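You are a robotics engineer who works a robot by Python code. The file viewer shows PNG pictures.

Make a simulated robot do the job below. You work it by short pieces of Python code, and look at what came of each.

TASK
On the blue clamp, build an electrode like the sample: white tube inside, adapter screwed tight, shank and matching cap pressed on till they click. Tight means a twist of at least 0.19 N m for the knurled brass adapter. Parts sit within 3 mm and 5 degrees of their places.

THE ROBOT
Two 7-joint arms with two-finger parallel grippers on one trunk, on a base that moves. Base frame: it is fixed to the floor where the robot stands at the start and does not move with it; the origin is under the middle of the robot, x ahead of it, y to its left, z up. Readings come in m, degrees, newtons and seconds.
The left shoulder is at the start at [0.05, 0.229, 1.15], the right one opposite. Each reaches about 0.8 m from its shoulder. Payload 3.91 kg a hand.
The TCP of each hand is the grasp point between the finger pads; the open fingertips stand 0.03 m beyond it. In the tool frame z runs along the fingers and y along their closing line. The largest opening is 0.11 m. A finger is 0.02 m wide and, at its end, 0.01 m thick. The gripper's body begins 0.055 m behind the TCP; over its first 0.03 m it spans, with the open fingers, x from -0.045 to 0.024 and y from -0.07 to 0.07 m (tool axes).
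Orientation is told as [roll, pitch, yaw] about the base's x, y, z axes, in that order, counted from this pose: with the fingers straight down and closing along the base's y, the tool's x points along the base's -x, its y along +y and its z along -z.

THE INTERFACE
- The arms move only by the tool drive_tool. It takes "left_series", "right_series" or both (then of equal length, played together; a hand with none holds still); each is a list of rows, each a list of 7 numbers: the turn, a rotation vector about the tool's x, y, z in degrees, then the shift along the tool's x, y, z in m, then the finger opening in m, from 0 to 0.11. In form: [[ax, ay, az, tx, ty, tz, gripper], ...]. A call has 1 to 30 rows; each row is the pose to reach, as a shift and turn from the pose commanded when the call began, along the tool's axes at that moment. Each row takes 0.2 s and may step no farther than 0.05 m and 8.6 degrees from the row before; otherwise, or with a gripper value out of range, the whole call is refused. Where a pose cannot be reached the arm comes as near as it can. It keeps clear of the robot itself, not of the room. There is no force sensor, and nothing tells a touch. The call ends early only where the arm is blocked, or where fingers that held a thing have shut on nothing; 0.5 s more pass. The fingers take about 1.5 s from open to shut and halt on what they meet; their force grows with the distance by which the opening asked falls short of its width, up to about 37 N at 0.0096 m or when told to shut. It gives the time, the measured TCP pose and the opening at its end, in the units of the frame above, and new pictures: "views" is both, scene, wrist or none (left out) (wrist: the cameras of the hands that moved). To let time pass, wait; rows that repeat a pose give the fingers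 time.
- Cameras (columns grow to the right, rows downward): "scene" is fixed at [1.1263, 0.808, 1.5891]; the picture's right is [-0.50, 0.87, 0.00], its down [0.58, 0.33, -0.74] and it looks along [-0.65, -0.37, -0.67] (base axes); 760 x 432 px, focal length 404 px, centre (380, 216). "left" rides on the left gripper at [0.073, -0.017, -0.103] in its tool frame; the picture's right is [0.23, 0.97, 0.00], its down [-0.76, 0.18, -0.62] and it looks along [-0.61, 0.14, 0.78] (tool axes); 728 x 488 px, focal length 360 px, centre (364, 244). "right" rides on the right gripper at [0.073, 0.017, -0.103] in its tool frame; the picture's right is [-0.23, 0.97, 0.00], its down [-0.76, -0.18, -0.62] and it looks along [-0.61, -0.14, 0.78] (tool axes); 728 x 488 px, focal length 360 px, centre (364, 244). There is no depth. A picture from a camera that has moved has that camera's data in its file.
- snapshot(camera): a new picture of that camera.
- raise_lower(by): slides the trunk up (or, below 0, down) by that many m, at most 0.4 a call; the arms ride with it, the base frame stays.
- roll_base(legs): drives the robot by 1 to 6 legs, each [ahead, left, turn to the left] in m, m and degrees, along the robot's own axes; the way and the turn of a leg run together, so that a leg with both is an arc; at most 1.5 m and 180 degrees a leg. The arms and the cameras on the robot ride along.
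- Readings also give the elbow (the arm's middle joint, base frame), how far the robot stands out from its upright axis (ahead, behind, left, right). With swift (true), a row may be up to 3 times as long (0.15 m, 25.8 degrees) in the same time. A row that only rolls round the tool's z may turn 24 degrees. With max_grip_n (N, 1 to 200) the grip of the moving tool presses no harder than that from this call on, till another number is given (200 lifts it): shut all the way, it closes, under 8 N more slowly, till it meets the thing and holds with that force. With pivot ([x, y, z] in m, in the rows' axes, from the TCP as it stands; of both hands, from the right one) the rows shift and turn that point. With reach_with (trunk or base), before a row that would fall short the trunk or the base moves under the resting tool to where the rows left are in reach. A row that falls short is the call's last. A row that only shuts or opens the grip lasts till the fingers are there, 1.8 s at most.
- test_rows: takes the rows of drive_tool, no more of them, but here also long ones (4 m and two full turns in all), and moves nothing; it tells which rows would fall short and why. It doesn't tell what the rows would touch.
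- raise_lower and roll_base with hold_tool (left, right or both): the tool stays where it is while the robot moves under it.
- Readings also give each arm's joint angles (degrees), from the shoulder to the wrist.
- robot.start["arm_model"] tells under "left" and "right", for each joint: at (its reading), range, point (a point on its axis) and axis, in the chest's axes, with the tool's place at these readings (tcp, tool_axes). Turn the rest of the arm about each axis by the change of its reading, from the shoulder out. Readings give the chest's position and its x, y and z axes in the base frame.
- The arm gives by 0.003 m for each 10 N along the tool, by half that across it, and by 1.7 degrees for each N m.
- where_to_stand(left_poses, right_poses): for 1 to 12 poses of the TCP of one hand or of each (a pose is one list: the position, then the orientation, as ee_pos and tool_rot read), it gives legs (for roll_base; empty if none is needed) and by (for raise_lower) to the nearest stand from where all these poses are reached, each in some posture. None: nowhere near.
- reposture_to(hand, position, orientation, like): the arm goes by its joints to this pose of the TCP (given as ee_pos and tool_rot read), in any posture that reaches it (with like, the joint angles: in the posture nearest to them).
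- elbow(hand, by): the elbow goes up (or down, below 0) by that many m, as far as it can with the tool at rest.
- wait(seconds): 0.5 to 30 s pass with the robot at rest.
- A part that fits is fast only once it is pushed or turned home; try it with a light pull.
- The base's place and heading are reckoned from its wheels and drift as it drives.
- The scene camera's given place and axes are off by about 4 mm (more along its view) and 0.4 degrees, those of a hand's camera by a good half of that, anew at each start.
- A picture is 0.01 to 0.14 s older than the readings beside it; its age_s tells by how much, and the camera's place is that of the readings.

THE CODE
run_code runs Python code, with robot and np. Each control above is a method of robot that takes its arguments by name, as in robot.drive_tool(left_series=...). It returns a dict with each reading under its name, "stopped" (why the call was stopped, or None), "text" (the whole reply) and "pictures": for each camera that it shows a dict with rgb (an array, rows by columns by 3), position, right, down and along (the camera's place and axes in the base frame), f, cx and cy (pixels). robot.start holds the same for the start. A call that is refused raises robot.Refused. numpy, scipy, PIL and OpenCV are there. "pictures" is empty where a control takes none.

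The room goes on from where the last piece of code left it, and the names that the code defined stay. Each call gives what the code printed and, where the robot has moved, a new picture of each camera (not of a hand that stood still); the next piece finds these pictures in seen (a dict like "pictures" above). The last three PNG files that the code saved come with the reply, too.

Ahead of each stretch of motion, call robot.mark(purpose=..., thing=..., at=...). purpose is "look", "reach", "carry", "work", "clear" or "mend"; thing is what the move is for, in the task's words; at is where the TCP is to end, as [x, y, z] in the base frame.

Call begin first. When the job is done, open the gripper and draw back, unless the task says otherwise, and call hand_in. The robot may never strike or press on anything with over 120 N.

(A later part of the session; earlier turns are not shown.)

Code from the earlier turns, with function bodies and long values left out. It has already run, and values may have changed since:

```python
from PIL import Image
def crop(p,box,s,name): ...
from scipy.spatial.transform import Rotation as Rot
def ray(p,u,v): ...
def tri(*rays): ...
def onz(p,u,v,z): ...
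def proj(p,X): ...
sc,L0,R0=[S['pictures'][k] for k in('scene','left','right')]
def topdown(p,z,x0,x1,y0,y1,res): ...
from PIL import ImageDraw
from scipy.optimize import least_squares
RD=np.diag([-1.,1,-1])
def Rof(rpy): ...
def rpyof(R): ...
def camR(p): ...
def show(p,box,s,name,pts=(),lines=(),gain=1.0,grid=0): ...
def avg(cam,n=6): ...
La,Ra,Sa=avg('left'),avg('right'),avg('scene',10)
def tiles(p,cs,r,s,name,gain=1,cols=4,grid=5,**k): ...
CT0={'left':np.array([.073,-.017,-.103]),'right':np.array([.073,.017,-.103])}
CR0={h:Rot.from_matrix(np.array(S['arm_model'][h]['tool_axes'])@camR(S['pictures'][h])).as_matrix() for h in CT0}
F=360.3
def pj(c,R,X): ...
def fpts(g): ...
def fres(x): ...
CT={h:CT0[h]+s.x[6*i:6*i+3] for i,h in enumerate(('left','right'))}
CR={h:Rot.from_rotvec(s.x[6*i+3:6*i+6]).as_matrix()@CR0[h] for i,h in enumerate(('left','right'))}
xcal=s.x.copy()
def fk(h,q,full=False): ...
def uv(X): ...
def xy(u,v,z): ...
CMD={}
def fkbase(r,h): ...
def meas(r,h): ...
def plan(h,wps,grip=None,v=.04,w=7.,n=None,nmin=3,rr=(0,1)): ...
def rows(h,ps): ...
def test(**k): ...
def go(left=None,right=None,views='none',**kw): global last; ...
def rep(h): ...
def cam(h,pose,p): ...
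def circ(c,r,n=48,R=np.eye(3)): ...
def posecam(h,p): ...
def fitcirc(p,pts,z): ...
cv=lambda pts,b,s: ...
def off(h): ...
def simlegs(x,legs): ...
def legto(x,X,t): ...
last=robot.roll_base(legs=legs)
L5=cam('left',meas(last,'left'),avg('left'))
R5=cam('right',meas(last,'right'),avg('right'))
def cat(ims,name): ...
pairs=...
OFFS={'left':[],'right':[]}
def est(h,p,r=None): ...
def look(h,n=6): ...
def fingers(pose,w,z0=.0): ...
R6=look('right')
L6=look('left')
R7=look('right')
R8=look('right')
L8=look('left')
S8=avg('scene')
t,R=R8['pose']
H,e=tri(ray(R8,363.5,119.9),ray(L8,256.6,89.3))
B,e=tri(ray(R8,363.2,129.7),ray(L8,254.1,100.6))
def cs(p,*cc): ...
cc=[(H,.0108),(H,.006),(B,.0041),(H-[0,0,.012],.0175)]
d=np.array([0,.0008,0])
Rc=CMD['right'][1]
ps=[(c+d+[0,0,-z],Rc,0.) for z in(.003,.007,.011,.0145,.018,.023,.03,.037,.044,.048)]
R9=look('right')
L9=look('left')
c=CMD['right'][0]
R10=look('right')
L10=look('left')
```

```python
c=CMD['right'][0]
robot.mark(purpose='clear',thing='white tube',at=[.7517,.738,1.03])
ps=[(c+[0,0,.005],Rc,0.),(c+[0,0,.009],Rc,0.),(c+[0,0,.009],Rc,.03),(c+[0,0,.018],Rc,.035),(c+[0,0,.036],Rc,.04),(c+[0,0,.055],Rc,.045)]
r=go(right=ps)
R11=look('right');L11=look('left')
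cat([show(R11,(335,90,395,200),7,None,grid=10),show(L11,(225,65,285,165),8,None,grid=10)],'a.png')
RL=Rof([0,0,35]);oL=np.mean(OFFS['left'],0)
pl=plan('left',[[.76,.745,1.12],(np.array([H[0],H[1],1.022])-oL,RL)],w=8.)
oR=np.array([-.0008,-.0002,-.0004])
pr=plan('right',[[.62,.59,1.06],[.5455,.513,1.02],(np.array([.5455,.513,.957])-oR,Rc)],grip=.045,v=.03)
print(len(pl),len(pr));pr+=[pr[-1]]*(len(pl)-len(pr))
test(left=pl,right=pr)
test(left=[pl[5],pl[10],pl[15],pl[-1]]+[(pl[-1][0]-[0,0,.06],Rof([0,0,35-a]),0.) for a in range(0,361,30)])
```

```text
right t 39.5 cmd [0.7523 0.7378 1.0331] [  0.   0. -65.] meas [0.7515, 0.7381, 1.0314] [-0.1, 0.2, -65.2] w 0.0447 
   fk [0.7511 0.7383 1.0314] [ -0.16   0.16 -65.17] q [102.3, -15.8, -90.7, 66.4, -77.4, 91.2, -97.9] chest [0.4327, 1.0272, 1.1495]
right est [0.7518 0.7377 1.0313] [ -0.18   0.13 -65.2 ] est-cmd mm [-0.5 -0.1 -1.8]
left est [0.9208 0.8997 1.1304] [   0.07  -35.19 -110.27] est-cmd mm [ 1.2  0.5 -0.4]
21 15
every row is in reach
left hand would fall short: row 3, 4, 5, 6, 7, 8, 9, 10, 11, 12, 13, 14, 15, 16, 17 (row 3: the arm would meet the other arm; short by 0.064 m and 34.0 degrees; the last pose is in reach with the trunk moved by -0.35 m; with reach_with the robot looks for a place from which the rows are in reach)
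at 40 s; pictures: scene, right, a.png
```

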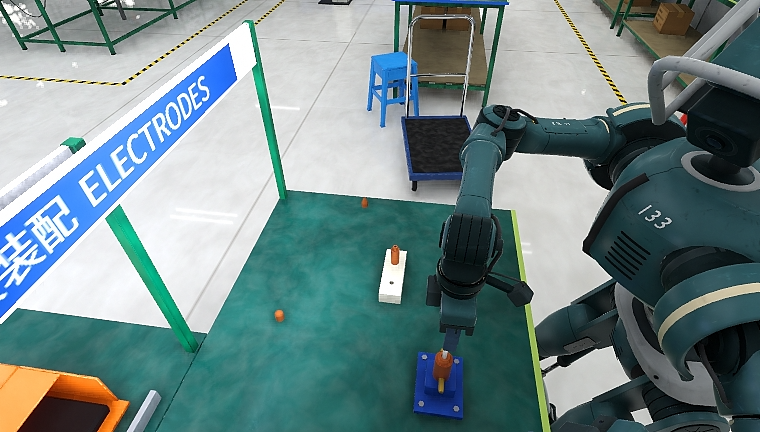

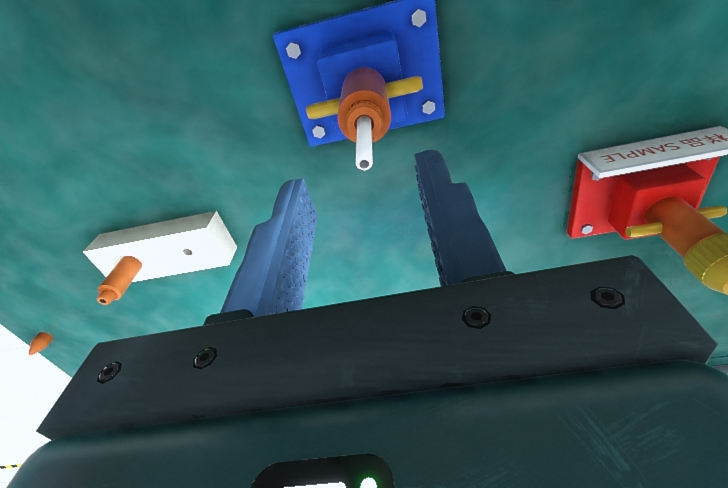

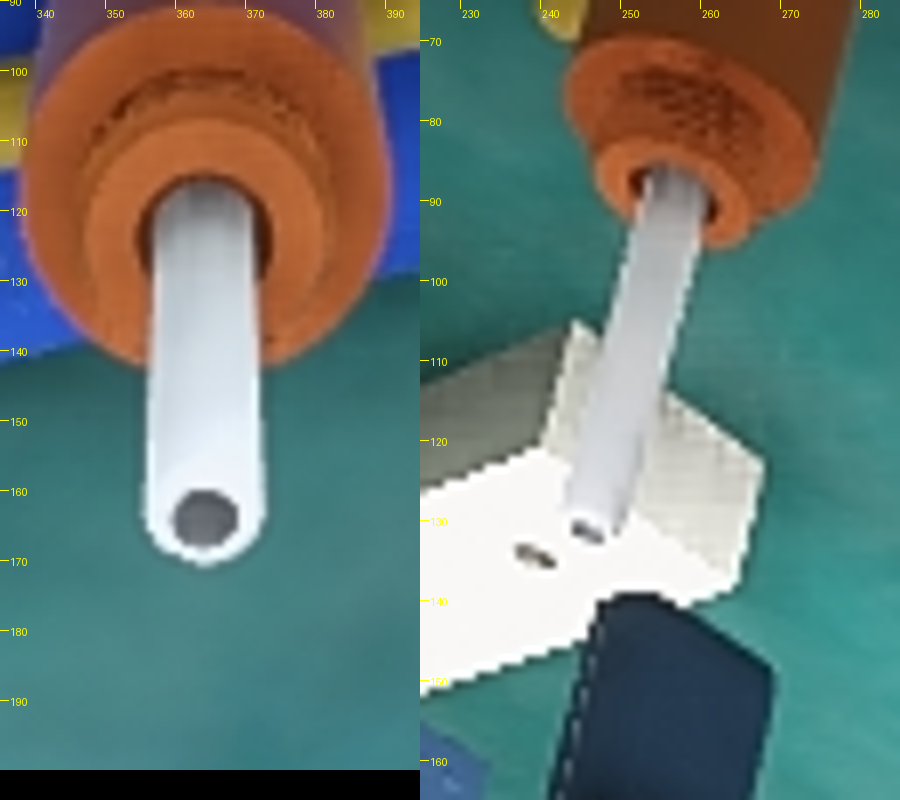

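```python
TT,e=tri(ray(R11,364.3,164),ray(L11,245.9,131.3));print('tube top',TT,e)
ll=[pl[5],pl[10],pl[15],pl[-1]]+[(pl[-1][0]-[0,0,.06],Rof([0,0,35-a]),0.) for a in range(0,361,30)]
test(left=ll,right=[pr[5],pr[10]]+[pr[-1]]*(len(ll)-2))
robot.mark(purpose='carry',thing='knurled brass adapter',at=[float(H[0]),float(H[1]),.96])
r=go(left=pl,right=pr);print(r['text'])
R12=look('right');L12=look('left');S12=avg('scene')
t,R=L12['pose']
cc=[(H,.0097),(H-[0,0,.0115],.016)]
cat([show(L12,(320,85,425,190),7,None,grid=10,lines=cs(L12,*cc)),show(S12,(420,320,475,380),12,None,grid=10)],'a.png')
```

```text
tube top [0.7524 0.7374 0.9794] [4.993086032548139e-05, 4.9930860325547244e-05]
left hand would fall short: row 16, 17 (row 16: joint 2, 7 at its end (1 is at the shoulder); short by 0.001 m and 34.0 degrees; the last pose is in reach with the trunk moved by -0.35 m; with reach_with the robot looks for a place from which the rows are in reach)
left t 44.1 cmd [0.7509 0.7376 1.0226] [-0.  0. 35.] meas [0.7507, 0.7387, 1.0223] [0.1, -0.1, 35.0] w 0.0355 
   fk [0.75   0.7376 1.0215] [ 0.1  -0.11 34.95] q [-44.5, 144.1, 47.0, 116.1, 119.1, -66.0, 160.2] chest [0.4326, 1.0271, 1.1497]
right t 44.1 cmd [0.5463 0.5132 0.9574] [  0.   0. -65.] meas [0.5459, 0.514, 0.9599] [-0.1, 0.2, -65.2] w 0.0447 
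   fk [0.5454 0.5145 0.9578] [ -0.16   0.15 -65.18] q [94.2, 27.0, -96.5, 84.6, -85.8, 86.0, -122.9] chest [0.4326, 1.0271, 1.1497]
time: 44.1
left_ee_pos: [0.7507, 0.7387, 1.0223]
left_tool_rot: [0.1, -0.1, 35.0]
left_width: 0.0355
left_joint angles: [-44.5, 144.1, 47.0, 116.1, 119.1, -66.0, 160.2]
left_elbow: [0.9019, 0.9744, 1.3297]
right_ee_pos: [0.5459, 0.514, 0.9599]
right_tool_rot: [-0.1, 0.2, -65.2]
right_width: 0.0447
right_joint angles: [94.2, 27.0, -96.5, 84.6, -85.8, 86.0, -122.9]
right_elbow: [0.253, 0.5752, 1.1697]
left joints allow a turn about the tool's z of: [340.0, -10.0]
right joints allow a turn about the tool's z of: [310.0, -40.0]
trunk travel left (down, up): [-0.369, 0.134]
robot x, y, heading: [0.4335, 1.0266, -65.2]
stands out: [0.561, 0.295, 0.471, 0.417]
chest position: [0.4326, 1.0271, 1.1497]
chest axes: [[0.4177, -0.9086, -0.0002], [0.9086, 0.4177, 0.0], [0.0001, -0.0002, 1.0]]
right est [0.5453 0.5137 0.9585] [ -0.17   0.16 -65.21] est-cmd mm [-1.   0.5  1.1]
left est [0.7507 0.7379 1.0226] [ 0.1  -0.1  34.98] est-cmd mm [-0.2  0.3 -0. ]
at 44 s; pictures: scene, right, left, a.png
```

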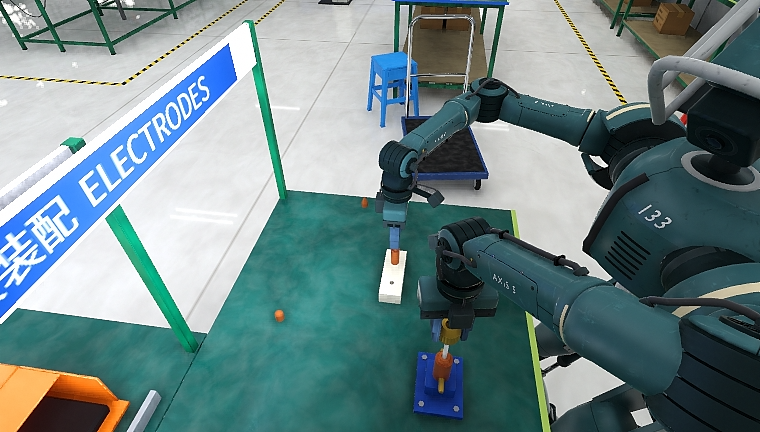

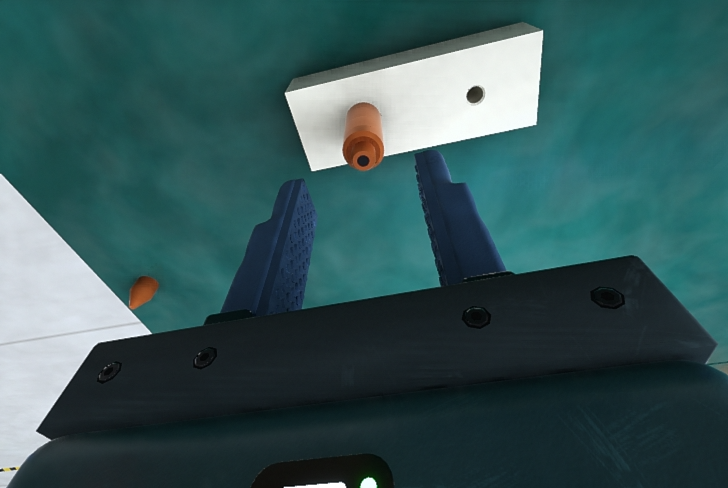

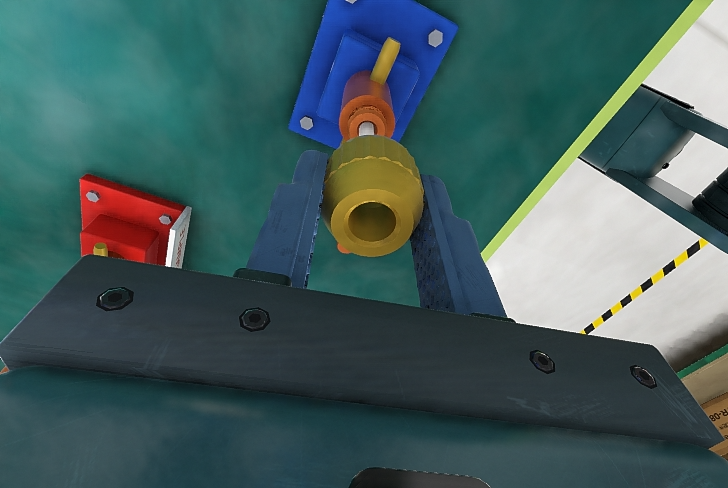

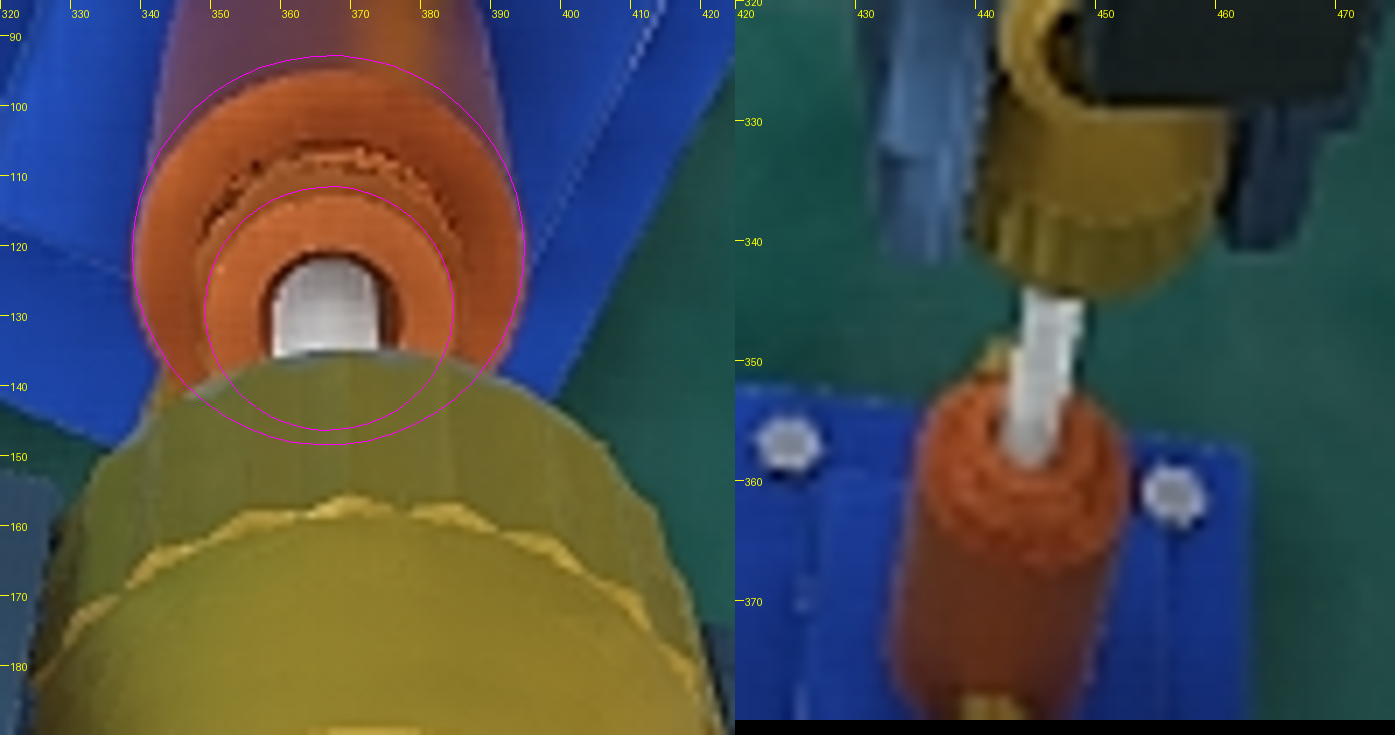

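```python
from scipy.ndimage import map_coordinates,gaussian_filter
def edgepts(p,c,r,a0=0,a1=360,span=2.5,n=60,R=np.eye(3)):
    im=gaussian_filter(np.asarray(p['rgb'],float),(.5,.5,0));out=[]
    for a in np.radians(np.linspace(a0,a1,n)):
        d=R@np.array([np.cos(a),np.sin(a),0]);tn=R@np.array([-np.sin(a),np.cos(a),0])
        q=proj(p,c+r*d);tq=proj(p,c+r*d+1e-4*tn)-q;nq=np.array([tq[1],-tq[0]]);nq/=np.linalg.norm(nq)
        s=np.arange(-span,span+.01,.1);P=q+s[:,None]*nq
        f=lambda P:np.stack([map_coordinates(im[...,k],[P[:,1]-.5,P[:,0]-.5],order=1) for k in range(3)],1)
        g=np.linalg.norm(f(P+.6*nq)-f(P-.6*nq),axis=1);i=g.argmax()
        if 0<i<len(s)-1: out.append(P[i])
    return np.array(out)
def autoc(p,c,r,**k):
    c=np.array(c,float)
    for it in range(3):
        pts=edgepts(p,c,r,**k);x,rr,sd=fitcirc(p,pts,c[2])
        e=np.array([abs(np.linalg.norm(onz(p,u,v,c[2])[:2]-x)-rr) for u,v in pts]);pts=pts[e<max(2*sd,1e-4)]
        c[:2],r,sd=fitcirc(p,pts,c[2])
    return c,round(r,5),round(sd,5),len(pts)
LT=cam('left',(np.zeros(3),RD),L12)   # frame: x fwd, y left, z up, at TCP
for z in(-.003,-.001,.001): print('top',autoc(LT,[0,.0005,z],.0144))
for z in(-.035,-.033,-.031): print('bot',autoc(cam('left',(np.zeros(3),RD),L5),[0,.0005,z],.0197,a0=125,a1=255))
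for z in (.929,.93,.931):print('holder',autoc(L12,[H[0],H[1],z],.0056,a0=35+90,a1=35+290,span=1.5),autoc(R11,[H[0],H[1],z],.0056,a0=-65+70,a1=-65+270,span=1.5))
for z in (.9185,.9195,.9205):print('shoulder',autoc(L12,[H[0],H[1],z],.016,a0=35+80,a1=35+300),autoc(R11,[H[0],H[1],z],.016,a0=-65+20,a1=-65+320),autoc(L11,[H[0],H[1],z],.016,a0=50-130,a1=50+130))
```

```text
top (array([ 0.0007,  0.0009, -0.003 ]), np.float64(0.01459), np.float64(0.0001), 55)
top (array([-0.0006,  0.0006, -0.001 ]), np.float64(0.01431), np.float64(0.0001), 55)
top (array([-0.0019,  0.0001,  0.001 ]), np.float64(0.01406), np.float64(0.00011), 52)
bot (array([-0.0001,  0.0008, -0.035 ]), np.float64(0.01932), np.float64(0.00013), 57)
bot (array([-0.0011,  0.0005, -0.033 ]), np.float64(0.01902), np.float64(0.00012), 56)
bot (array([-0.0022,  0.0002, -0.031 ]), np.float64(0.01872), np.float64(0.00012), 56)
holder (array([0.7522, 0.7388, 0.929 ]), np.float64(0.00558), np.float64(0.00011), 26) (array([0.7515, 0.7382, 0.929 ]), np.float64(0.00473), np.float64(0.00017), 53)
holder (array([0.752 , 0.7385, 0.93  ]), np.float64(0.00559), np.float64(0.0001), 26) (array([0.7515, 0.7386, 0.93  ]), np.float64(0.00471), np.float64(0.00017), 53)
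holder (array([0.7512, 0.7384, 0.931 ]), np.float64(0.00505), np.float64(0.00018), 49) (array([0.7514, 0.7389, 0.931 ]), np.float64(0.00468), np.float64(0.00017), 53)
shoulder (array([0.7525, 0.739 , 0.9185]), np.float64(0.01616), np.float64(0.00014), 56) (array([0.7525, 0.7373, 0.9185]), np.float64(0.01608), np.float64(0.00015), 57) (array([0.7515, 0.7364, 0.9185]), np.float64(0.01605), np.float64(0.0003), 54)
shoulder (array([0.7523, 0.7387, 0.9195]), np.float64(0.01609), np.float64(0.00014), 56) (array([0.7524, 0.7376, 0.9195]), np.float64(0.016), np.float64(0.00015), 57) (array([0.7523, 0.7375, 0.9195]), np.float64(0.01599), np.float64(0.0003), 54)
shoulder (array([0.752 , 0.7385, 0.9205]), np.float64(0.01601), np.float64(0.00014), 56) (array([0.7524, 0.738 , 0.9205]), np.float64(0.01593), np.float64(0.00015), 57) (array([0.753 , 0.7386, 0.9205]), np.float64(0.01591), np.float64(0.00026), 53)
at 44 s; pictures: none, as the robot has not moved
```

```python
c=CMD['left'][0];d=np.array([.0021,.0006,0])
robot.mark(purpose='carry',thing='knurled brass adapter',at=[.7525,.7383,.959])
ps=[(np.r_[(c+d*k)[:2],z],RL,0.) for k,z in((.7,1.020),(1,1.013),(1,1.002),(1,.990),(1,.979),(1,.971),(1,.966),(1,.962),(1,.959))]
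r=go(left=ps)
L13=look('left');S13=avg('scene')
cat([show(L13,(290,60,450,270),4,None,grid=10,lines=cs(L13,(H-[0,0,.07],.016))),show(S13,(420,330,475,395),12,None,grid=10)],'a.png')
```

```text
left t 46.2 cmd [0.753  0.7382 0.959 ] [ 0.  0. 35.] meas [0.7552, 0.7397, 0.9605] [0.1, -0.2, 34.8] w 0.0355 
   fk [0.7536 0.7396 0.9596] [ 0.12 -0.21 34.93] q [-50.7, 146.1, 42.0, 117.4, 111.8, -57.4, 163.4] chest [0.4327, 1.0277, 1.1498]
left est [0.7548 0.7395 0.9598] [ 0.08 -0.22 34.85] est-cmd mm [1.7 1.3 0.8]
at 46 s; pictures: scene, left, a.png
```

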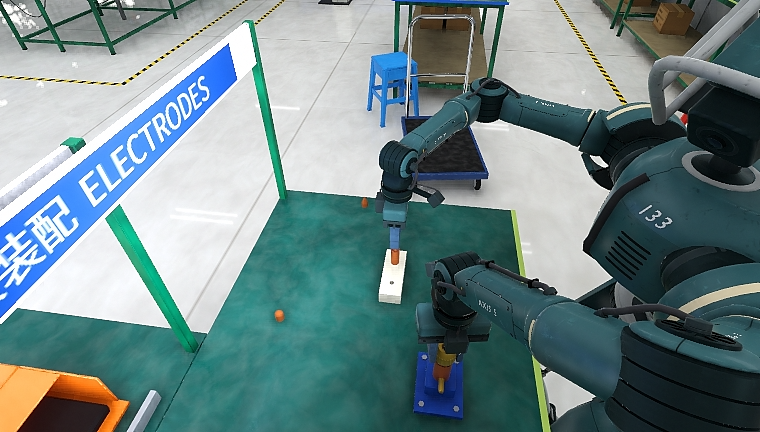

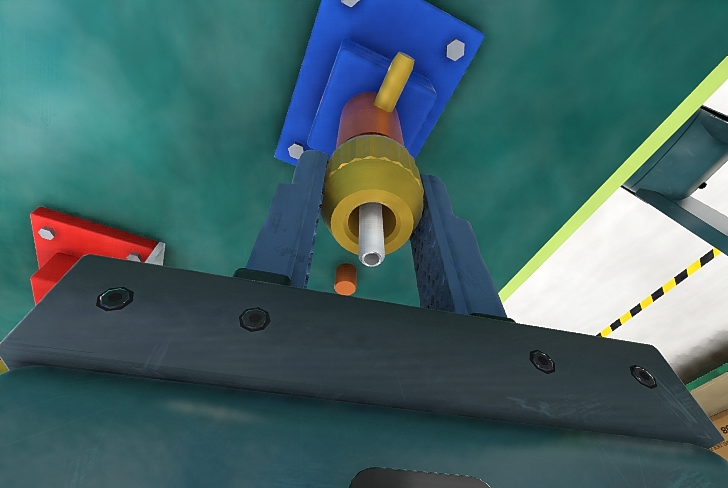

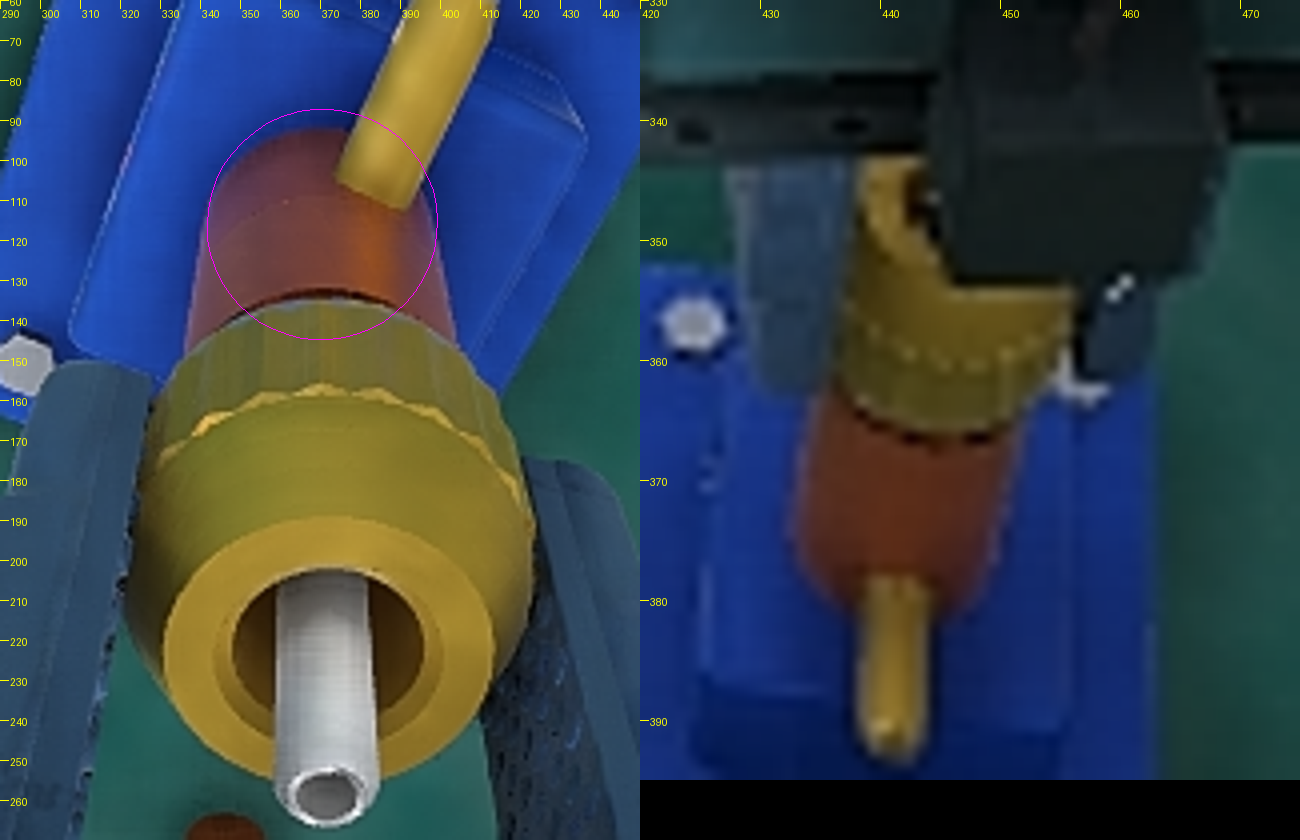

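```python
def blob(p,q,rad,ch=0):
    im=np.asarray(p['rgb'],float);q=np.array(q,float)
    for it in range(4):
        r=int(rad*1.5+2);x0,y0=int(q[0])-r,int(q[1])-r
        if x0<0 or y0<0 or x0+2*r+1>im.shape[1] or y0+2*r+1>im.shape[0]:return None
        a=im[y0:y0+2*r+1,x0:x0+2*r+1]@np.array([.3,.59,.11]);Y,X=np.mgrid[y0:y0+2*r+1,x0:x0+2*r+1]+.5
        d=np.hypot(X-q[0],Y-q[1]);bg=np.median(a[(d>rad*1.3)&(d<r)]);fg=np.median(a[d<rad*.5])
        if fg-bg<25:return None
        w=np.clip((a-bg-.2*(fg-bg))/(.25*(fg-bg)),0,1)*(d<rad*1.35+1)
        q=np.array([(w*X).sum(),(w*Y).sum()])/w.sum()
    return q,w.sum()/(np.pi*rad**2)
PT={}
for i,q in enumerate([(294,48.5),(418,16),(427.5,105),(319,129)]):PT['b%d'%i]=onz(R8,*q,.831)
for i,q in enumerate([(93,196.5),(165.5,220)]):PT['r%d'%i]=onz(L12,*q,.831)
PT['H']=H.copy();PT['TT']=TT.copy()
IM=dict(R5=R5,L5=L5,R8=R8,L8=L8,R9=R9,R10=R10,R11=R11,L11=L11,L12=L12,L13=L13)
OB={}
def detect(n):
    p=IM[n];ims=[]
    for k,X in PT.items():
        if k[0] not in'br':continue
        q=proj(p,X);rad=.0062*F/((X-p['position'])@p['along'])
        if rad<0:continue
        b=blob(p,q,rad)
        if b is not None and np.linalg.norm(b[0]-q)<5:
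            OB[n,k]=b[0];im=show(p,(b[0][0]-15,b[0][1]-15,b[0][0]+15,b[0][1]+15),4,None,pts=[b[0]]);ImageDraw.Draw(im).text((2,2),n+k+' %.2f'%b[1]);ims.append(im)
    return ims
def sheet(ims,name,cols=10):
    o=Image.new('RGB',(120*cols,120*(-(-len(ims)//cols))))
    for i,im in enumerate(ims):o.paste(im,(i%cols*120,i//cols*120))
    o.save(name)
sheet(sum([detect(n) for n in IM],[]),'a.png')
```

```text
at 46 s; pictures: a.png
```

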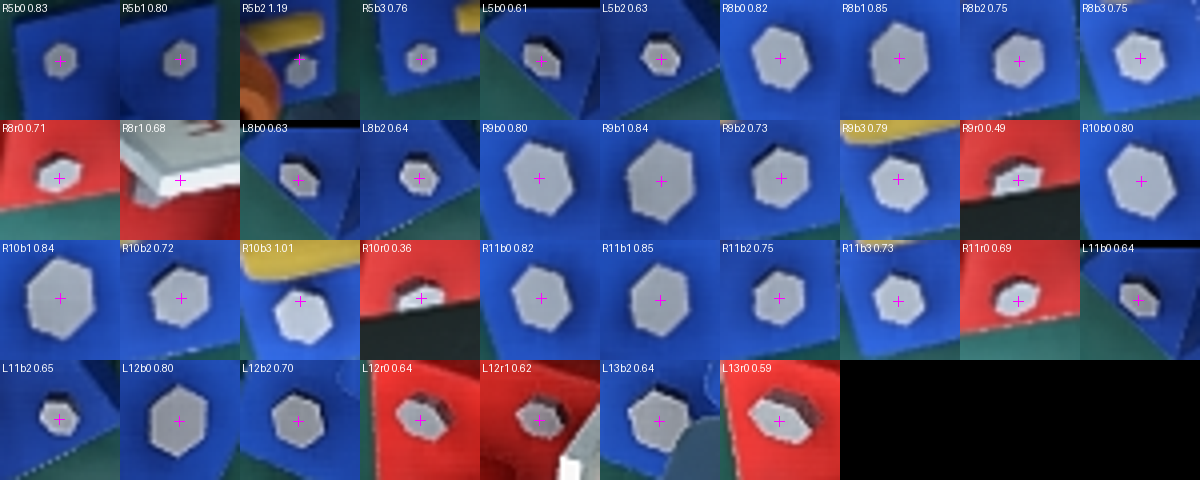

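```python
def blob(p,q,rad):
    im=np.asarray(p['rgb'],float).min(2);q=np.array(q,float)
    for it in range(5):
        r=int(rad*1.5+2);x0,y0=int(q[0])-r,int(q[1])-r
        if x0<0 or y0<0 or x0+2*r+1>im.shape[1] or y0+2*r+1>im.shape[0]:return None
        a=im[y0:y0+2*r+1,x0:x0+2*r+1];Y,X=np.mgrid[y0:y0+2*r+1,x0:x0+2*r+1]+.5
        d=np.hypot(X-q[0],Y-q[1]);bg=np.median(a[(d>rad*1.3)&(d<r)]);fg=np.median(a[d<rad*.5])
        if fg-bg<25:return None
        w=np.clip((a-bg-.4*(fg-bg))/(.35*(fg-bg)),0,1)*(d<rad*1.35+1)
        q=np.array([(w*X).sum(),(w*Y).sum()])/w.sum()
    return q,w.sum()/(np.pi*rad**2)
OB={};ims=sum([detect(n) for n in IM],[])
for k in[('R8','r1'),('R9','r0'),('R10','r0'),('R11','r1'),('R9','r1'),('R10','r1'),('R5','r1'),('L13','r1'),('L5','r1'),('L8','r1'),('L11','r1')]:OB.pop(k,None)
OB['L13','b0']=blob(L13,(455.5,49),9.5)[0]
OB['L13','b2']=OB['L13','b2']+[.3,.2]
OB['R5','H']=np.array(pairs['holder'][1]);OB['L5','H']=np.array(pairs['holder'][0]);OB['R8','H']=np.array([363.5,119.9]);OB['L8','H']=np.array([256.6,89.3])
OB['R11','TT']=np.array([364.3,164]);OB['L11','TT']=np.array([245.9,131.3])
PT['SH']=np.array([.7523,.738,.9195])
OB['L12','SH']=proj(L12,[.7523,.7387,.9195]);OB['R11','SH']=proj(R11,[.7524,.7376,.9195]);OB['L11','SH']=proj(L11,[.7523,.7375,.9195])
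for n in('R8','R9','R10'):OB[n,'SH']=proj(IM[n],autoc(IM[n],PT['SH'],.016,a0=-65+90,a1=-65+290)[0])
def BA(verbose=True):
    ns=list(IM);ks=[k for k in PT if sum((n,k) in OB for n in ns)>1]
    def unpack(x):
        mo={h:(CT0[h]+x[6*i:6*i+3],Rot.from_rotvec(x[6*i+3:6*i+6]).as_matrix()@CR0[h]) for i,h in enumerate(('left','right'))}
        po={n:(IM[n]['pose'][0]+x[19+6*i:22+6*i],Rot.from_rotvec(x[22+6*i:25+6*i]).as_matrix()@IM[n]['pose'][1]) for i,n in enumerate(ns)}
        b=19+6*len(ns);return mo,po,{k:PT[k]+x[b+3*i:b+3*i+3] for i,k in enumerate(ks)}
    obs=[(n,k) for n,k in OB if k in ks]
    def res(x):
        mo,po,pt=unpack(x);r=[]
        for n,k in obs:
            t,R=po[n];c,C=mo[IM[n]['h']];r.append((pj(t+R@c,R@C,pt[k])[0]-OB[n,k])/.25)
        r.append(fres(x[:19]));r.append((x[19:19+6*len(ns)].reshape(-1,6)/np.r_[[.0007]*3,[np.radians(.06)]*3]).ravel())
        r.append((pt['H']-pt['SH'])[:2]/.0001)
        return np.concatenate(r)
    s=least_squares(res,np.r_[xcal,np.zeros(6*len(ns)+3*len(ks))],x_scale=.001)
    mo,po,pt=unpack(s.x)
    print('cost',s.cost,len(s.fun)-len(s.x),[(o,s.fun[2*i:2*i+2].round(1)) for i,o in enumerate(obs) if np.abs(s.fun[2*i:2*i+2]).max()>2])
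    if verbose:
        print('mount',(s.x[:12]*1e3).round(1),(xcal[:12]*1e3).round(1))
        for n in ns:print(n,po[n][0],rpyof(po[n][1]).round(2),((po[n][0]-IM[n]['pose'][0])*1e3).round(1))
        print(pt)
    return mo,po,pt
mo,po,pt=BA();sheet(ims,'a.png')
```

```text
cost 31.030656721987796 102 [(('R5', 'b2'), array([0.1, 4.5]))]
mount [-2.1 -1.5  1.8  3.2  2.2  1.9  1.1  0.7 -0.6 -0.2 -2.2  4. ] [-2.5 -1.2  2.3  3.7  2.   2.8  0.6  0.4 -0.1 -0.8 -2.5  3.1]
R5 [0.6005 0.7931 1.2154] [  0.09  -0.02 -65.27] [-0.5  0.2 -0.1]
L5 [0.9196 0.8995 1.1305] [   0.09  -35.18 -110.28] [-0.   0.3 -0.3]
R8 [0.7523 0.737  1.0366] [ -0.24   0.23 -65.18] [ 0.3 -0.   0.6]
L8 [0.9204 0.8992 1.1298] [   0.01  -35.22 -110.19] [ 0.2 -0.3 -0.3]
R9 [0.7523 0.7376 0.9899] [ -0.25   0.19 -65.14] [0.3 0.3 0.3]
R10 [0.752  0.7384 0.9866] [ -0.1   -0.06 -65.22] [0.4 0.4 0. ]
R11 [0.7517 0.7375 1.0312] [ -0.2    0.14 -65.21] [-0.1 -0.2 -0. ]
L11 [0.9205 0.8995 1.1305] [   0.05  -35.2  -110.24] [-0.3 -0.2  0.1]
L12 [0.7511 0.7376 1.0219] [ 0.08 -0.1  34.98] [ 0.4 -0.3 -0.7]
L13 [0.7543 0.7394 0.9601] [ 0.06 -0.22 34.86] [-0.5 -0.1  0.3]
{'b0': array([0.6961, 0.7478, 0.8356]), 'b1': array([0.7816, 0.7864, 0.8374]), 'b2': array([0.808 , 0.728 , 0.8357]), 'b3': array([0.7223, 0.6899, 0.8363]), 'r0': array([1.0056, 0.6422, 0.8364]), 'H': array([0.7521, 0.7379, 0.9294]), 'TT': array([0.7522, 0.7376, 0.9796]), 'SH': array([0.7522, 0.7379, 0.9199])}
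at 46 s; pictures: a.png
```

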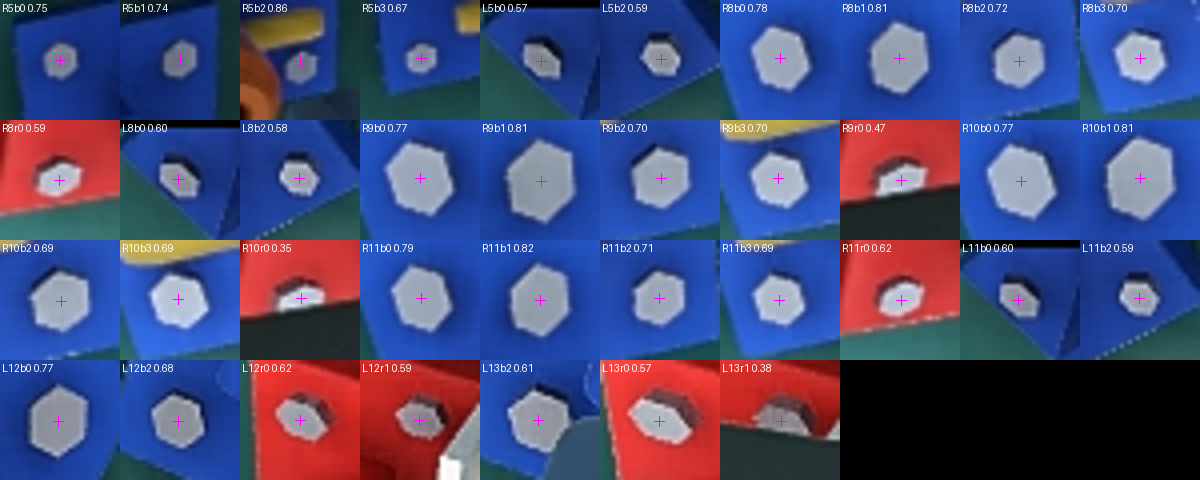

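```python
OB.pop(('R5','b2'))
OB['L13','TT']=proj(L13,autoc(L13,onz(L13,371.5,258.8,.9796),.0027,span=1.5)[0]);print(OB['L13','TT'])
IM.update(R6=R6,L6=L6,R7=R7,R12=R12)
PT['S']=np.array([.5451,.5125,.902]);PT['th']=np.array([.6042,.5396,.8494])
OB['R6','S']=np.array([240.1,178]);OB['L6','S']=np.array([208.7,170]);OB['R5','S']=np.array([289.8,247.7])
for n in('R7','R12','R8','R9','R10','R11'):
    q=dict(R7=(210,234.5),R12=(363,160),R8=(104.5,296.5),R9=(73,338),R10=(70.5,341.5),R11=(102,300))[n]
    OB[n,'S']=proj(IM[n],autoc(IM[n],onz(IM[n],*q,.903),.0028,span=1.8)[0]);print(n,OB[n,'S'])
OB['R6','th']=np.array([361.7,115]);OB['R7','th']=np.array([362.8,148.8])
for n in('R12','R8','R9','R10','R11'):
    q=dict(R12=(475.5,94.5),R8=(189,248.5),R9=(169.5,280.5),R10=(168.5,283.5),R11=(187,252))[n]
    OB[n,'th']=proj(IM[n],autoc(IM[n],onz(IM[n],*q,.85),.0055,span=1.5)[0]);print(n,OB[n,'th'])
OB['L11','th']=np.array([239.3,134.5])
mo,po,pt=BA()
def recam(n):
    t,R=po[n];c,C=mo[IM[n]['h']];C=R@C;p=dict(IM[n]);p.update(position=t+R@c,right=C[:,0],down=C[:,1],along=C[:,2],pose=po[n]);return p
# scene camera in the present frame
so={'b0':(456.4,361.2),'b1':(456.3,408.6),'b2':(421.2,403.5),'b3':(424.4,356.8)}
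so={k:blob(Sa,q,2.8)[0] for k,q in so.items()};so['H']=np.array([444.6,356.2]);so['S']=np.array([395.3,246.5]);so['th']=np.array([391.5,282.6])
def scam(x,p):
    C=Rot.from_rotvec(x[3:]).as_matrix()@camR(sc);p=dict(p);p.update(position=sc['position']+x[:3],right=C[:,0],down=C[:,1],along=C[:,2]);return p
ss=least_squares(lambda x:np.r_[np.concatenate([(proj(scam(x,sc),pt[k])-q)/.25 for k,q in so.items()]),x/[.03,.03,.005,.007,.007,.04]],np.zeros(6));print(ss.x,ss.fun.round(1))
Sc=scam(ss.x,S12);Lc=recam('L12');t,R=po['L12']
LT=cam('left',(np.zeros(3),RD),L12)
qt=proj(LT,[-.0006,.0006,-.001]);qb=proj(LT,[-.0011,.0005,-.033])
ims=[]
for dz in(-.003,0,.003):
    A=onz(Lc,*qt,t[2]-.001+dz);Bb=onz(Lc,*qb,t[2]-.0335+dz);print(dz,RD@R.T@(A-t),RD@R.T@(Bb-t))
    ims.append(show(Sc,(432,310,468,350),12,None,lines=cs(Sc,(A,.0143),(A,.0098),(Bb,.019))))
cat(ims,'a.png')
```

```text
[371.0897 260.2585]
R7 [209.6829 234.8759]
R12 [363.2198 161.0194]
R8 [105.1599 296.5854]
R9 [ 74.2917 337.7772]
R10 [ 70.4644 341.2814]
R11 [102.8678 301.1399]
R12 [474.8404  94.8555]
R8 [189.2033 248.5808]
R9 [170.1233 280.4215]
R10 [168.6055 283.3893]
R11 [187.7502 252.036 ]
cost 33.146447755037855 130 [(('R10', 'S'), array([2.1, 0.8]))]
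mount [-1.9 -1.4  1.5  3.6  2.2  2.3  1.2  0.7 -0.9 -0.3 -1.6  3.7] [-2.5 -1.2  2.3  3.7  2.   2.8  0.6  0.4 -0.1 -0.8 -2.5  3.1]
R5 [0.6002 0.793  1.2155] [  0.06   0.02 -65.24] [-0.8  0.1  0. ]
L5 [0.9198 0.8995 1.1304] [   0.1   -35.18 -110.29] [ 0.2  0.3 -0.4]
R8 [0.7522 0.737  1.0367] [ -0.25   0.2  -65.19] [ 0.3 -0.   0.8]
L8 [0.9206 0.8992 1.1297] [   0.02  -35.22 -110.2 ] [ 0.4 -0.3 -0.4]
R9 [0.7522 0.7374 0.9898] [ -0.22   0.19 -65.18] [0.2 0.1 0.1]
R10 [0.752  0.7381 0.9862] [ -0.08  -0.03 -65.15] [ 0.3  0.1 -0.4]
R11 [0.7517 0.7375 1.0315] [ -0.23   0.12 -65.22] [-0.1 -0.2  0.2]
L11 [0.9208 0.8994 1.1305] [   0.05  -35.18 -110.25] [-0.  -0.3  0.1]
L12 [0.751  0.7375 1.0219] [ 0.08 -0.1  34.99] [ 0.2 -0.3 -0.7]
L13 [0.754  0.7394 0.9597] [ 0.03 -0.25 34.85] [-0.8 -0.1 -0.1]
R6 [0.6056 0.5407 0.9684] [ -0.1    0.08 -65.12] [0.5 0.5 0.2]
L6 [0.9201 0.8994 1.1304] [  -0.01  -35.2  -110.22] [-0.1 -0.1  0.4]
R7 [0.6051 0.5407 0.919 ] [ -0.23   0.21 -65.11] [-0.4  0.7  0.7]
R12 [0.5454 0.5133 0.9578] [ -0.17   0.13 -65.24] [ 0.1 -0.4 -0.6]
{'b0': array([0.6959, 0.7478, 0.835 ]), 'b1': array([0.7818, 0.7863, 0.8349]), 'b2': array([0.8081, 0.7278, 0.8352]), 'b3': array([0.7221, 0.6895, 0.8351]), 'r0': array([1.0065, 0.6417, 0.8356]), 'H': array([0.752 , 0.7378, 0.9289]), 'TT': array([0.7522, 0.7375, 0.9794]), 'SH': array([0.7521, 0.7378, 0.9196]), 'S': array([0.5454, 0.5136, 0.9033]), 'th': array([0.6049, 0.54  , 0.848 ])}
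[-0.0013  0.0321  0.0018 -0.0021  0.0017  0.045 ] [-0.  -0.  -0.2  0.3 -0.  -0.2  0.4 -0.4  0.2  0.2  0.1 -0.6 -0.4  0.9 -0.   1.1  0.4 -0.3  0.2  1.1]
-0.003 [ 0.0013  0.0011 -0.004 ] [ 0.0005  0.0009 -0.0365]
0 [-0.0007  0.0005 -0.001 ] [-0.0011  0.0005 -0.0335]
0.003 [-0.0028 -0.      0.002 ] [-0.0027  0.0001 -0.0305]
at 46 s; pictures: a.png
```

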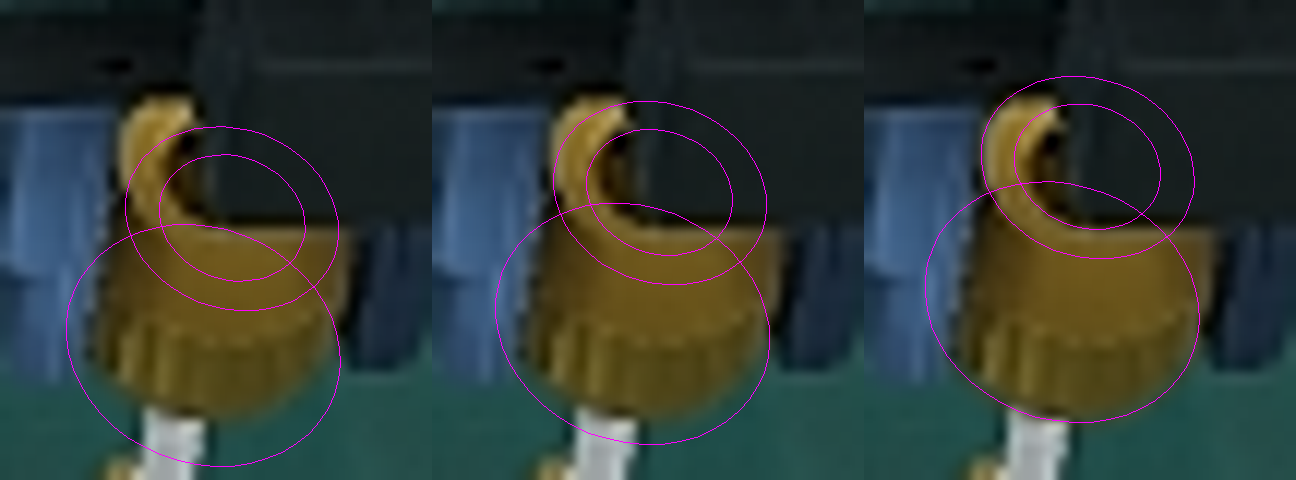

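```python
for h in mo: CT[h],CR[h]=mo[h]
PT.update(pt);H=pt['H'].copy()
def refine(p,extra={},skip=(),sh=None):
    t0,R0_=p['pose'];h=p['h'];ob=dict(extra);ims=[]
    for k,X in PT.items():
        if k[0]!='b' and k!='r0' or k in skip:continue
        z=(X-p['position'])@p['along']
        if z<=0:continue
        q=proj(p,X);b=blob(p,q,.0062*F/z)
        if b is not None and np.linalg.norm(b[0]-q)<4 and .52<b[1]<.9: ob[k]=b[0]
    mk=lambda x:cam(h,(t0+x[:3],Rot.from_rotvec(x[3:]).as_matrix()@R0_),p)
    s=least_squares(lambda x:np.concatenate([(proj(mk(x),PT[k])-q)/.25 for k,q in ob.items()]+[x/np.r_[[.0007]*3,[np.radians(.06)]*3]]),np.zeros(6),x_scale=.001,loss='soft_l1')
    q=mk(s.x);print('refined',q['pose'][0],rpyof(q['pose'][1]).round(2),list(ob),s.fun[:-6].round(1),'-cmd',((q['pose'][0]-CMD[h][0])*1e3).round(1));return q
c=CMD['left'][0]
robot.mark(purpose='work',thing='knurled brass adapter',at=[.754,.7393,.953])
r=go(left=[(c+[.0003,.0003,-z],RL,0.) for z in(.002,.0045,.0065,.0075)])
L14=refine(look('left'),skip=['b2'])
cat([show(L13,(290,100,450,280),4,None,grid=10),show(L14,(290,100,450,280),4,None,grid=10,pts=[proj(L14,PT['TT'])])],'a.png')
```

```text
left t 47.1 cmd [0.7533 0.7385 0.9515] [ 0.  0. 35.] meas [0.7552, 0.7397, 0.9604] [0.0, -0.2, 34.8] w 0.0355 
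   fk [0.7535 0.7397 0.9598] [ 0.01 -0.13 34.8 ] q [-51.5, 145.5, 42.9, 117.2, 111.1, -58.1, 163.5] chest [0.432, 1.029, 1.1499]
left est [0.7548 0.7395 0.9597] [ 0.01 -0.18 34.8 ] est-cmd mm [1.4 1.  8.2]
refined [0.7541 0.7394 0.9598] [ 0.   -0.18 34.84] ['b0', 'r0'] [ 0.  -0.3  0.1  0.3] -cmd [0.8 0.9 8.3]
at 47 s; pictures: scene, a.png
```

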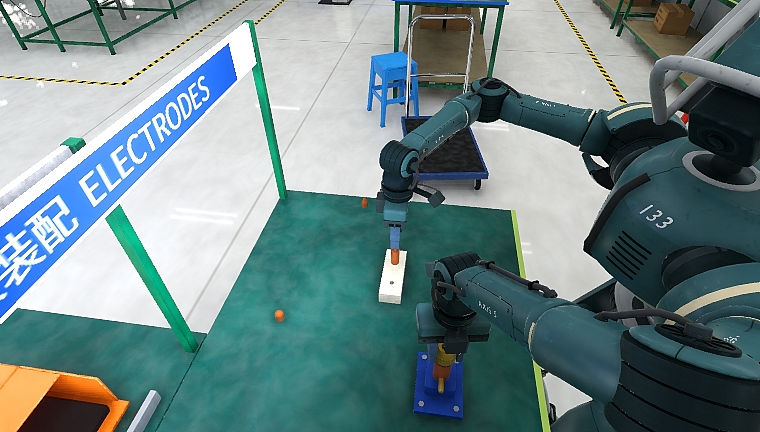

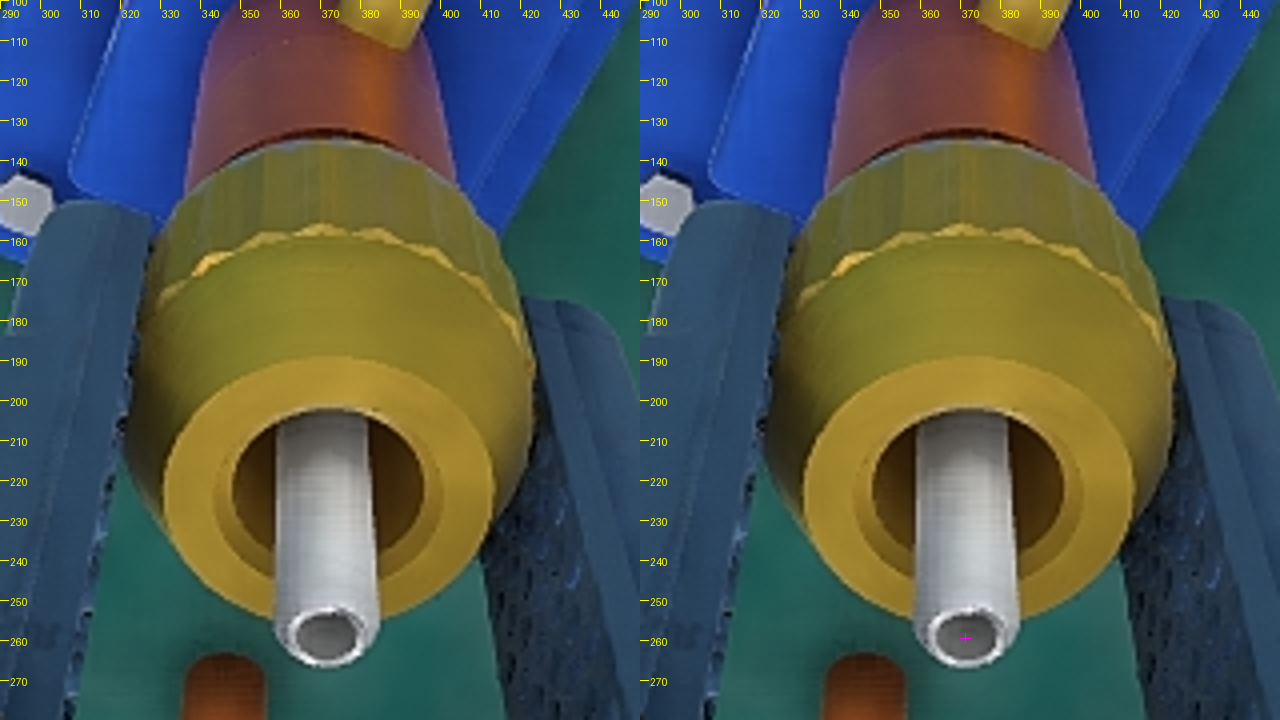

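```python
AC=np.array([.7516,.7374]);EO=.0024
def spose(yaw,z,g=0.,eo=None):
    eo=EO if eo is None else eo
    return (np.r_[AC+eo*np.array([np.cos(np.radians(yaw)),np.sin(np.radians(yaw))]),z],Rof([0,0,yaw]),g)
angs=[8,24,44,64,84,104,124,144,164,180,190]
ps=[spose(35-a,.9562-a/360*.002) for a in angs];test(left=ps)
robot.mark(purpose='work',thing='knurled brass adapter',at=[.752,.738,.955])
try:
    r=go(left=ps);yaw=35-190
    L15=refine(look('left'))
    cat([show(L14,(290,100,450,290),4,None,grid=10),show(L15,(290,100,450,290),4,None,grid=10,pts=[proj(L15,PT['TT'])])],'a.png')
except robot.Refused as e: print(e)
```

```text
left hand would fall short: row 10, 11 (row 10: joint 2, 7 at its end (1 is at the shoulder); short by 0.002 m and 171.0 degrees; another posture of the arm reaches the last pose; with reach_with the robot looks for a place from which the rows are in reach)
left t 49.7 cmd [0.7494 0.7364 0.9551] [   0.    0. -155.] meas [0.7506, 0.7379, 0.9599] [0.1, -0.1, -154.9] w 0.0355 
   fk [0.7501 0.7383 0.9583] [   0.01   -0.15 -154.94] q [-61.6, 139.4, 55.8, 117.3, 103.3, -67.7, -22.0] chest [0.4333, 1.0287, 1.1498]
left est [0.7507 0.7377 0.9599] [   0.05   -0.13 -154.91] est-cmd mm [1.2 1.3 4.7]
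refined [0.7495 0.7369 0.96  ] [   0.05   -0.14 -154.92] ['b2'] [0.  0.2] -cmd [0.1 0.5 4.9]
at 50 s; pictures: scene, left, a.png
```

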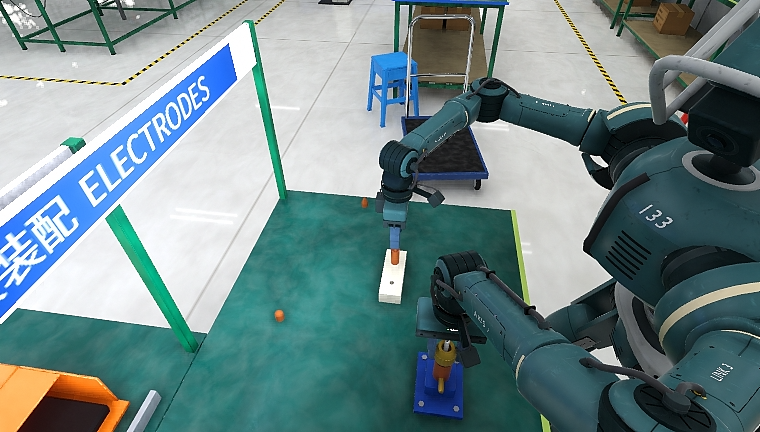

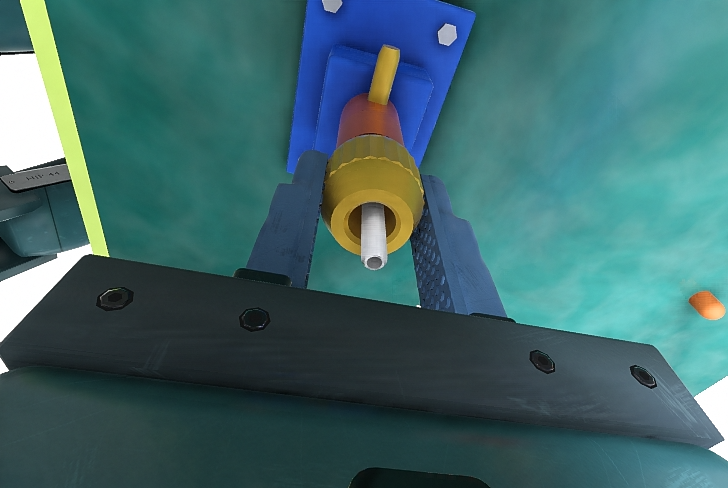

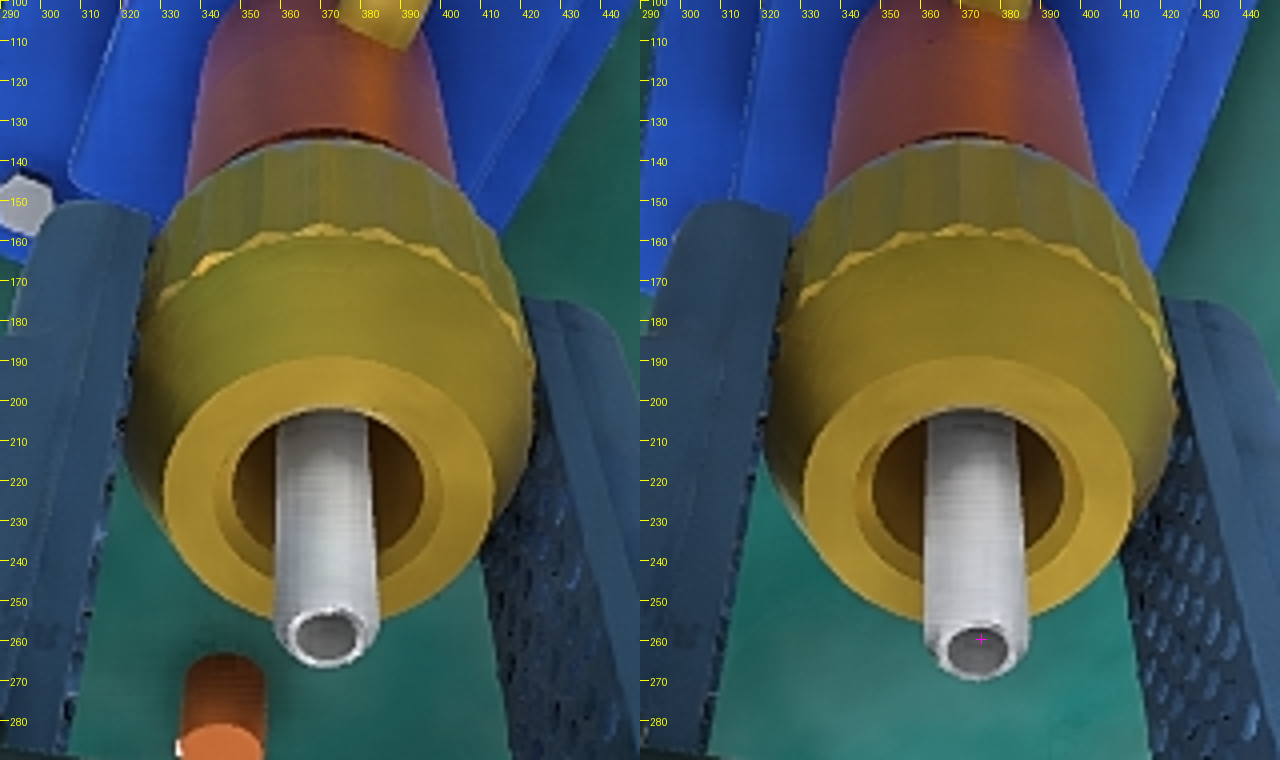

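```python
Ls,Rs,Rs8=recam('L5'),recam('R5'),recam('R8')
# sample axis from the knurl's top ring and the shank's shoulder in two or three views
for z in(.935,.938,.941):
    print(z,fitcirc(Ls,cv([(137,392),(165,365),(210,347),(260,343),(310,348),(352,378)],(495,50),5),z),fitcirc(Rs,cv([(357,445),(385,385),(450,332),(530,300),(590,298),(630,335)],(620,170),8),z))
for z in(.990,.993,.996):
    print(z,fitcirc(Ls,cv([(186,660),(205,642),(250,633),(290,636),(307,650)],(495,50),5),z),fitcirc(Rs,cv([(673,640),(695,603),(745,570),(800,559),(835,570)],(620,170),8),z))
cat([show(Ls,(510,50,580,140),11,None,grid=10,gain=1.5),show(Ls,(520,130,570,220),11,None,grid=10,gain=1.5)],'a.png')
```

```text
0.935 (array([1.0381, 0.6808]), np.float64(0.02048422105135822), np.float64(0.0004350523219902282)) (array([1.0452, 0.6872]), np.float64(0.01967016232100119), np.float64(0.00021723738833853294))
0.938 (array([1.0369, 0.6851]), np.float64(0.020225355726690732), np.float64(0.00042955443362530663)) (array([1.0416, 0.6886]), np.float64(0.019516667063387075), np.float64(0.0002155421858112999))
0.941 (array([1.0357, 0.6893]), np.float64(0.01996649040203469), np.float64(0.00042405654525985356)) (array([1.038, 0.69 ]), np.float64(0.019363171805846645), np.float64(0.000213846983284027))
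0.99 (array([1.0402, 0.6774]), np.float64(0.010637411474981607), np.float64(0.00017136272496891313)) (array([1.0461, 0.6869]), np.float64(0.010551416657010176), np.float64(9.84247463034542e-05))
0.993 (array([1.0386, 0.683 ]), np.float64(0.010462446768307425), np.float64(0.00016854414180295723)) (array([1.0419, 0.6885]), np.float64(0.010455333097260185), np.float64(9.752846855409013e-05))
0.996 (array([1.037 , 0.6886]), np.float64(0.010287482061703504), np.float64(0.00016572555863664877)) (array([1.0377, 0.6902]), np.float64(0.010359249537799868), np.float64(9.663219080320489e-05))
at 50 s; pictures: a.png
```

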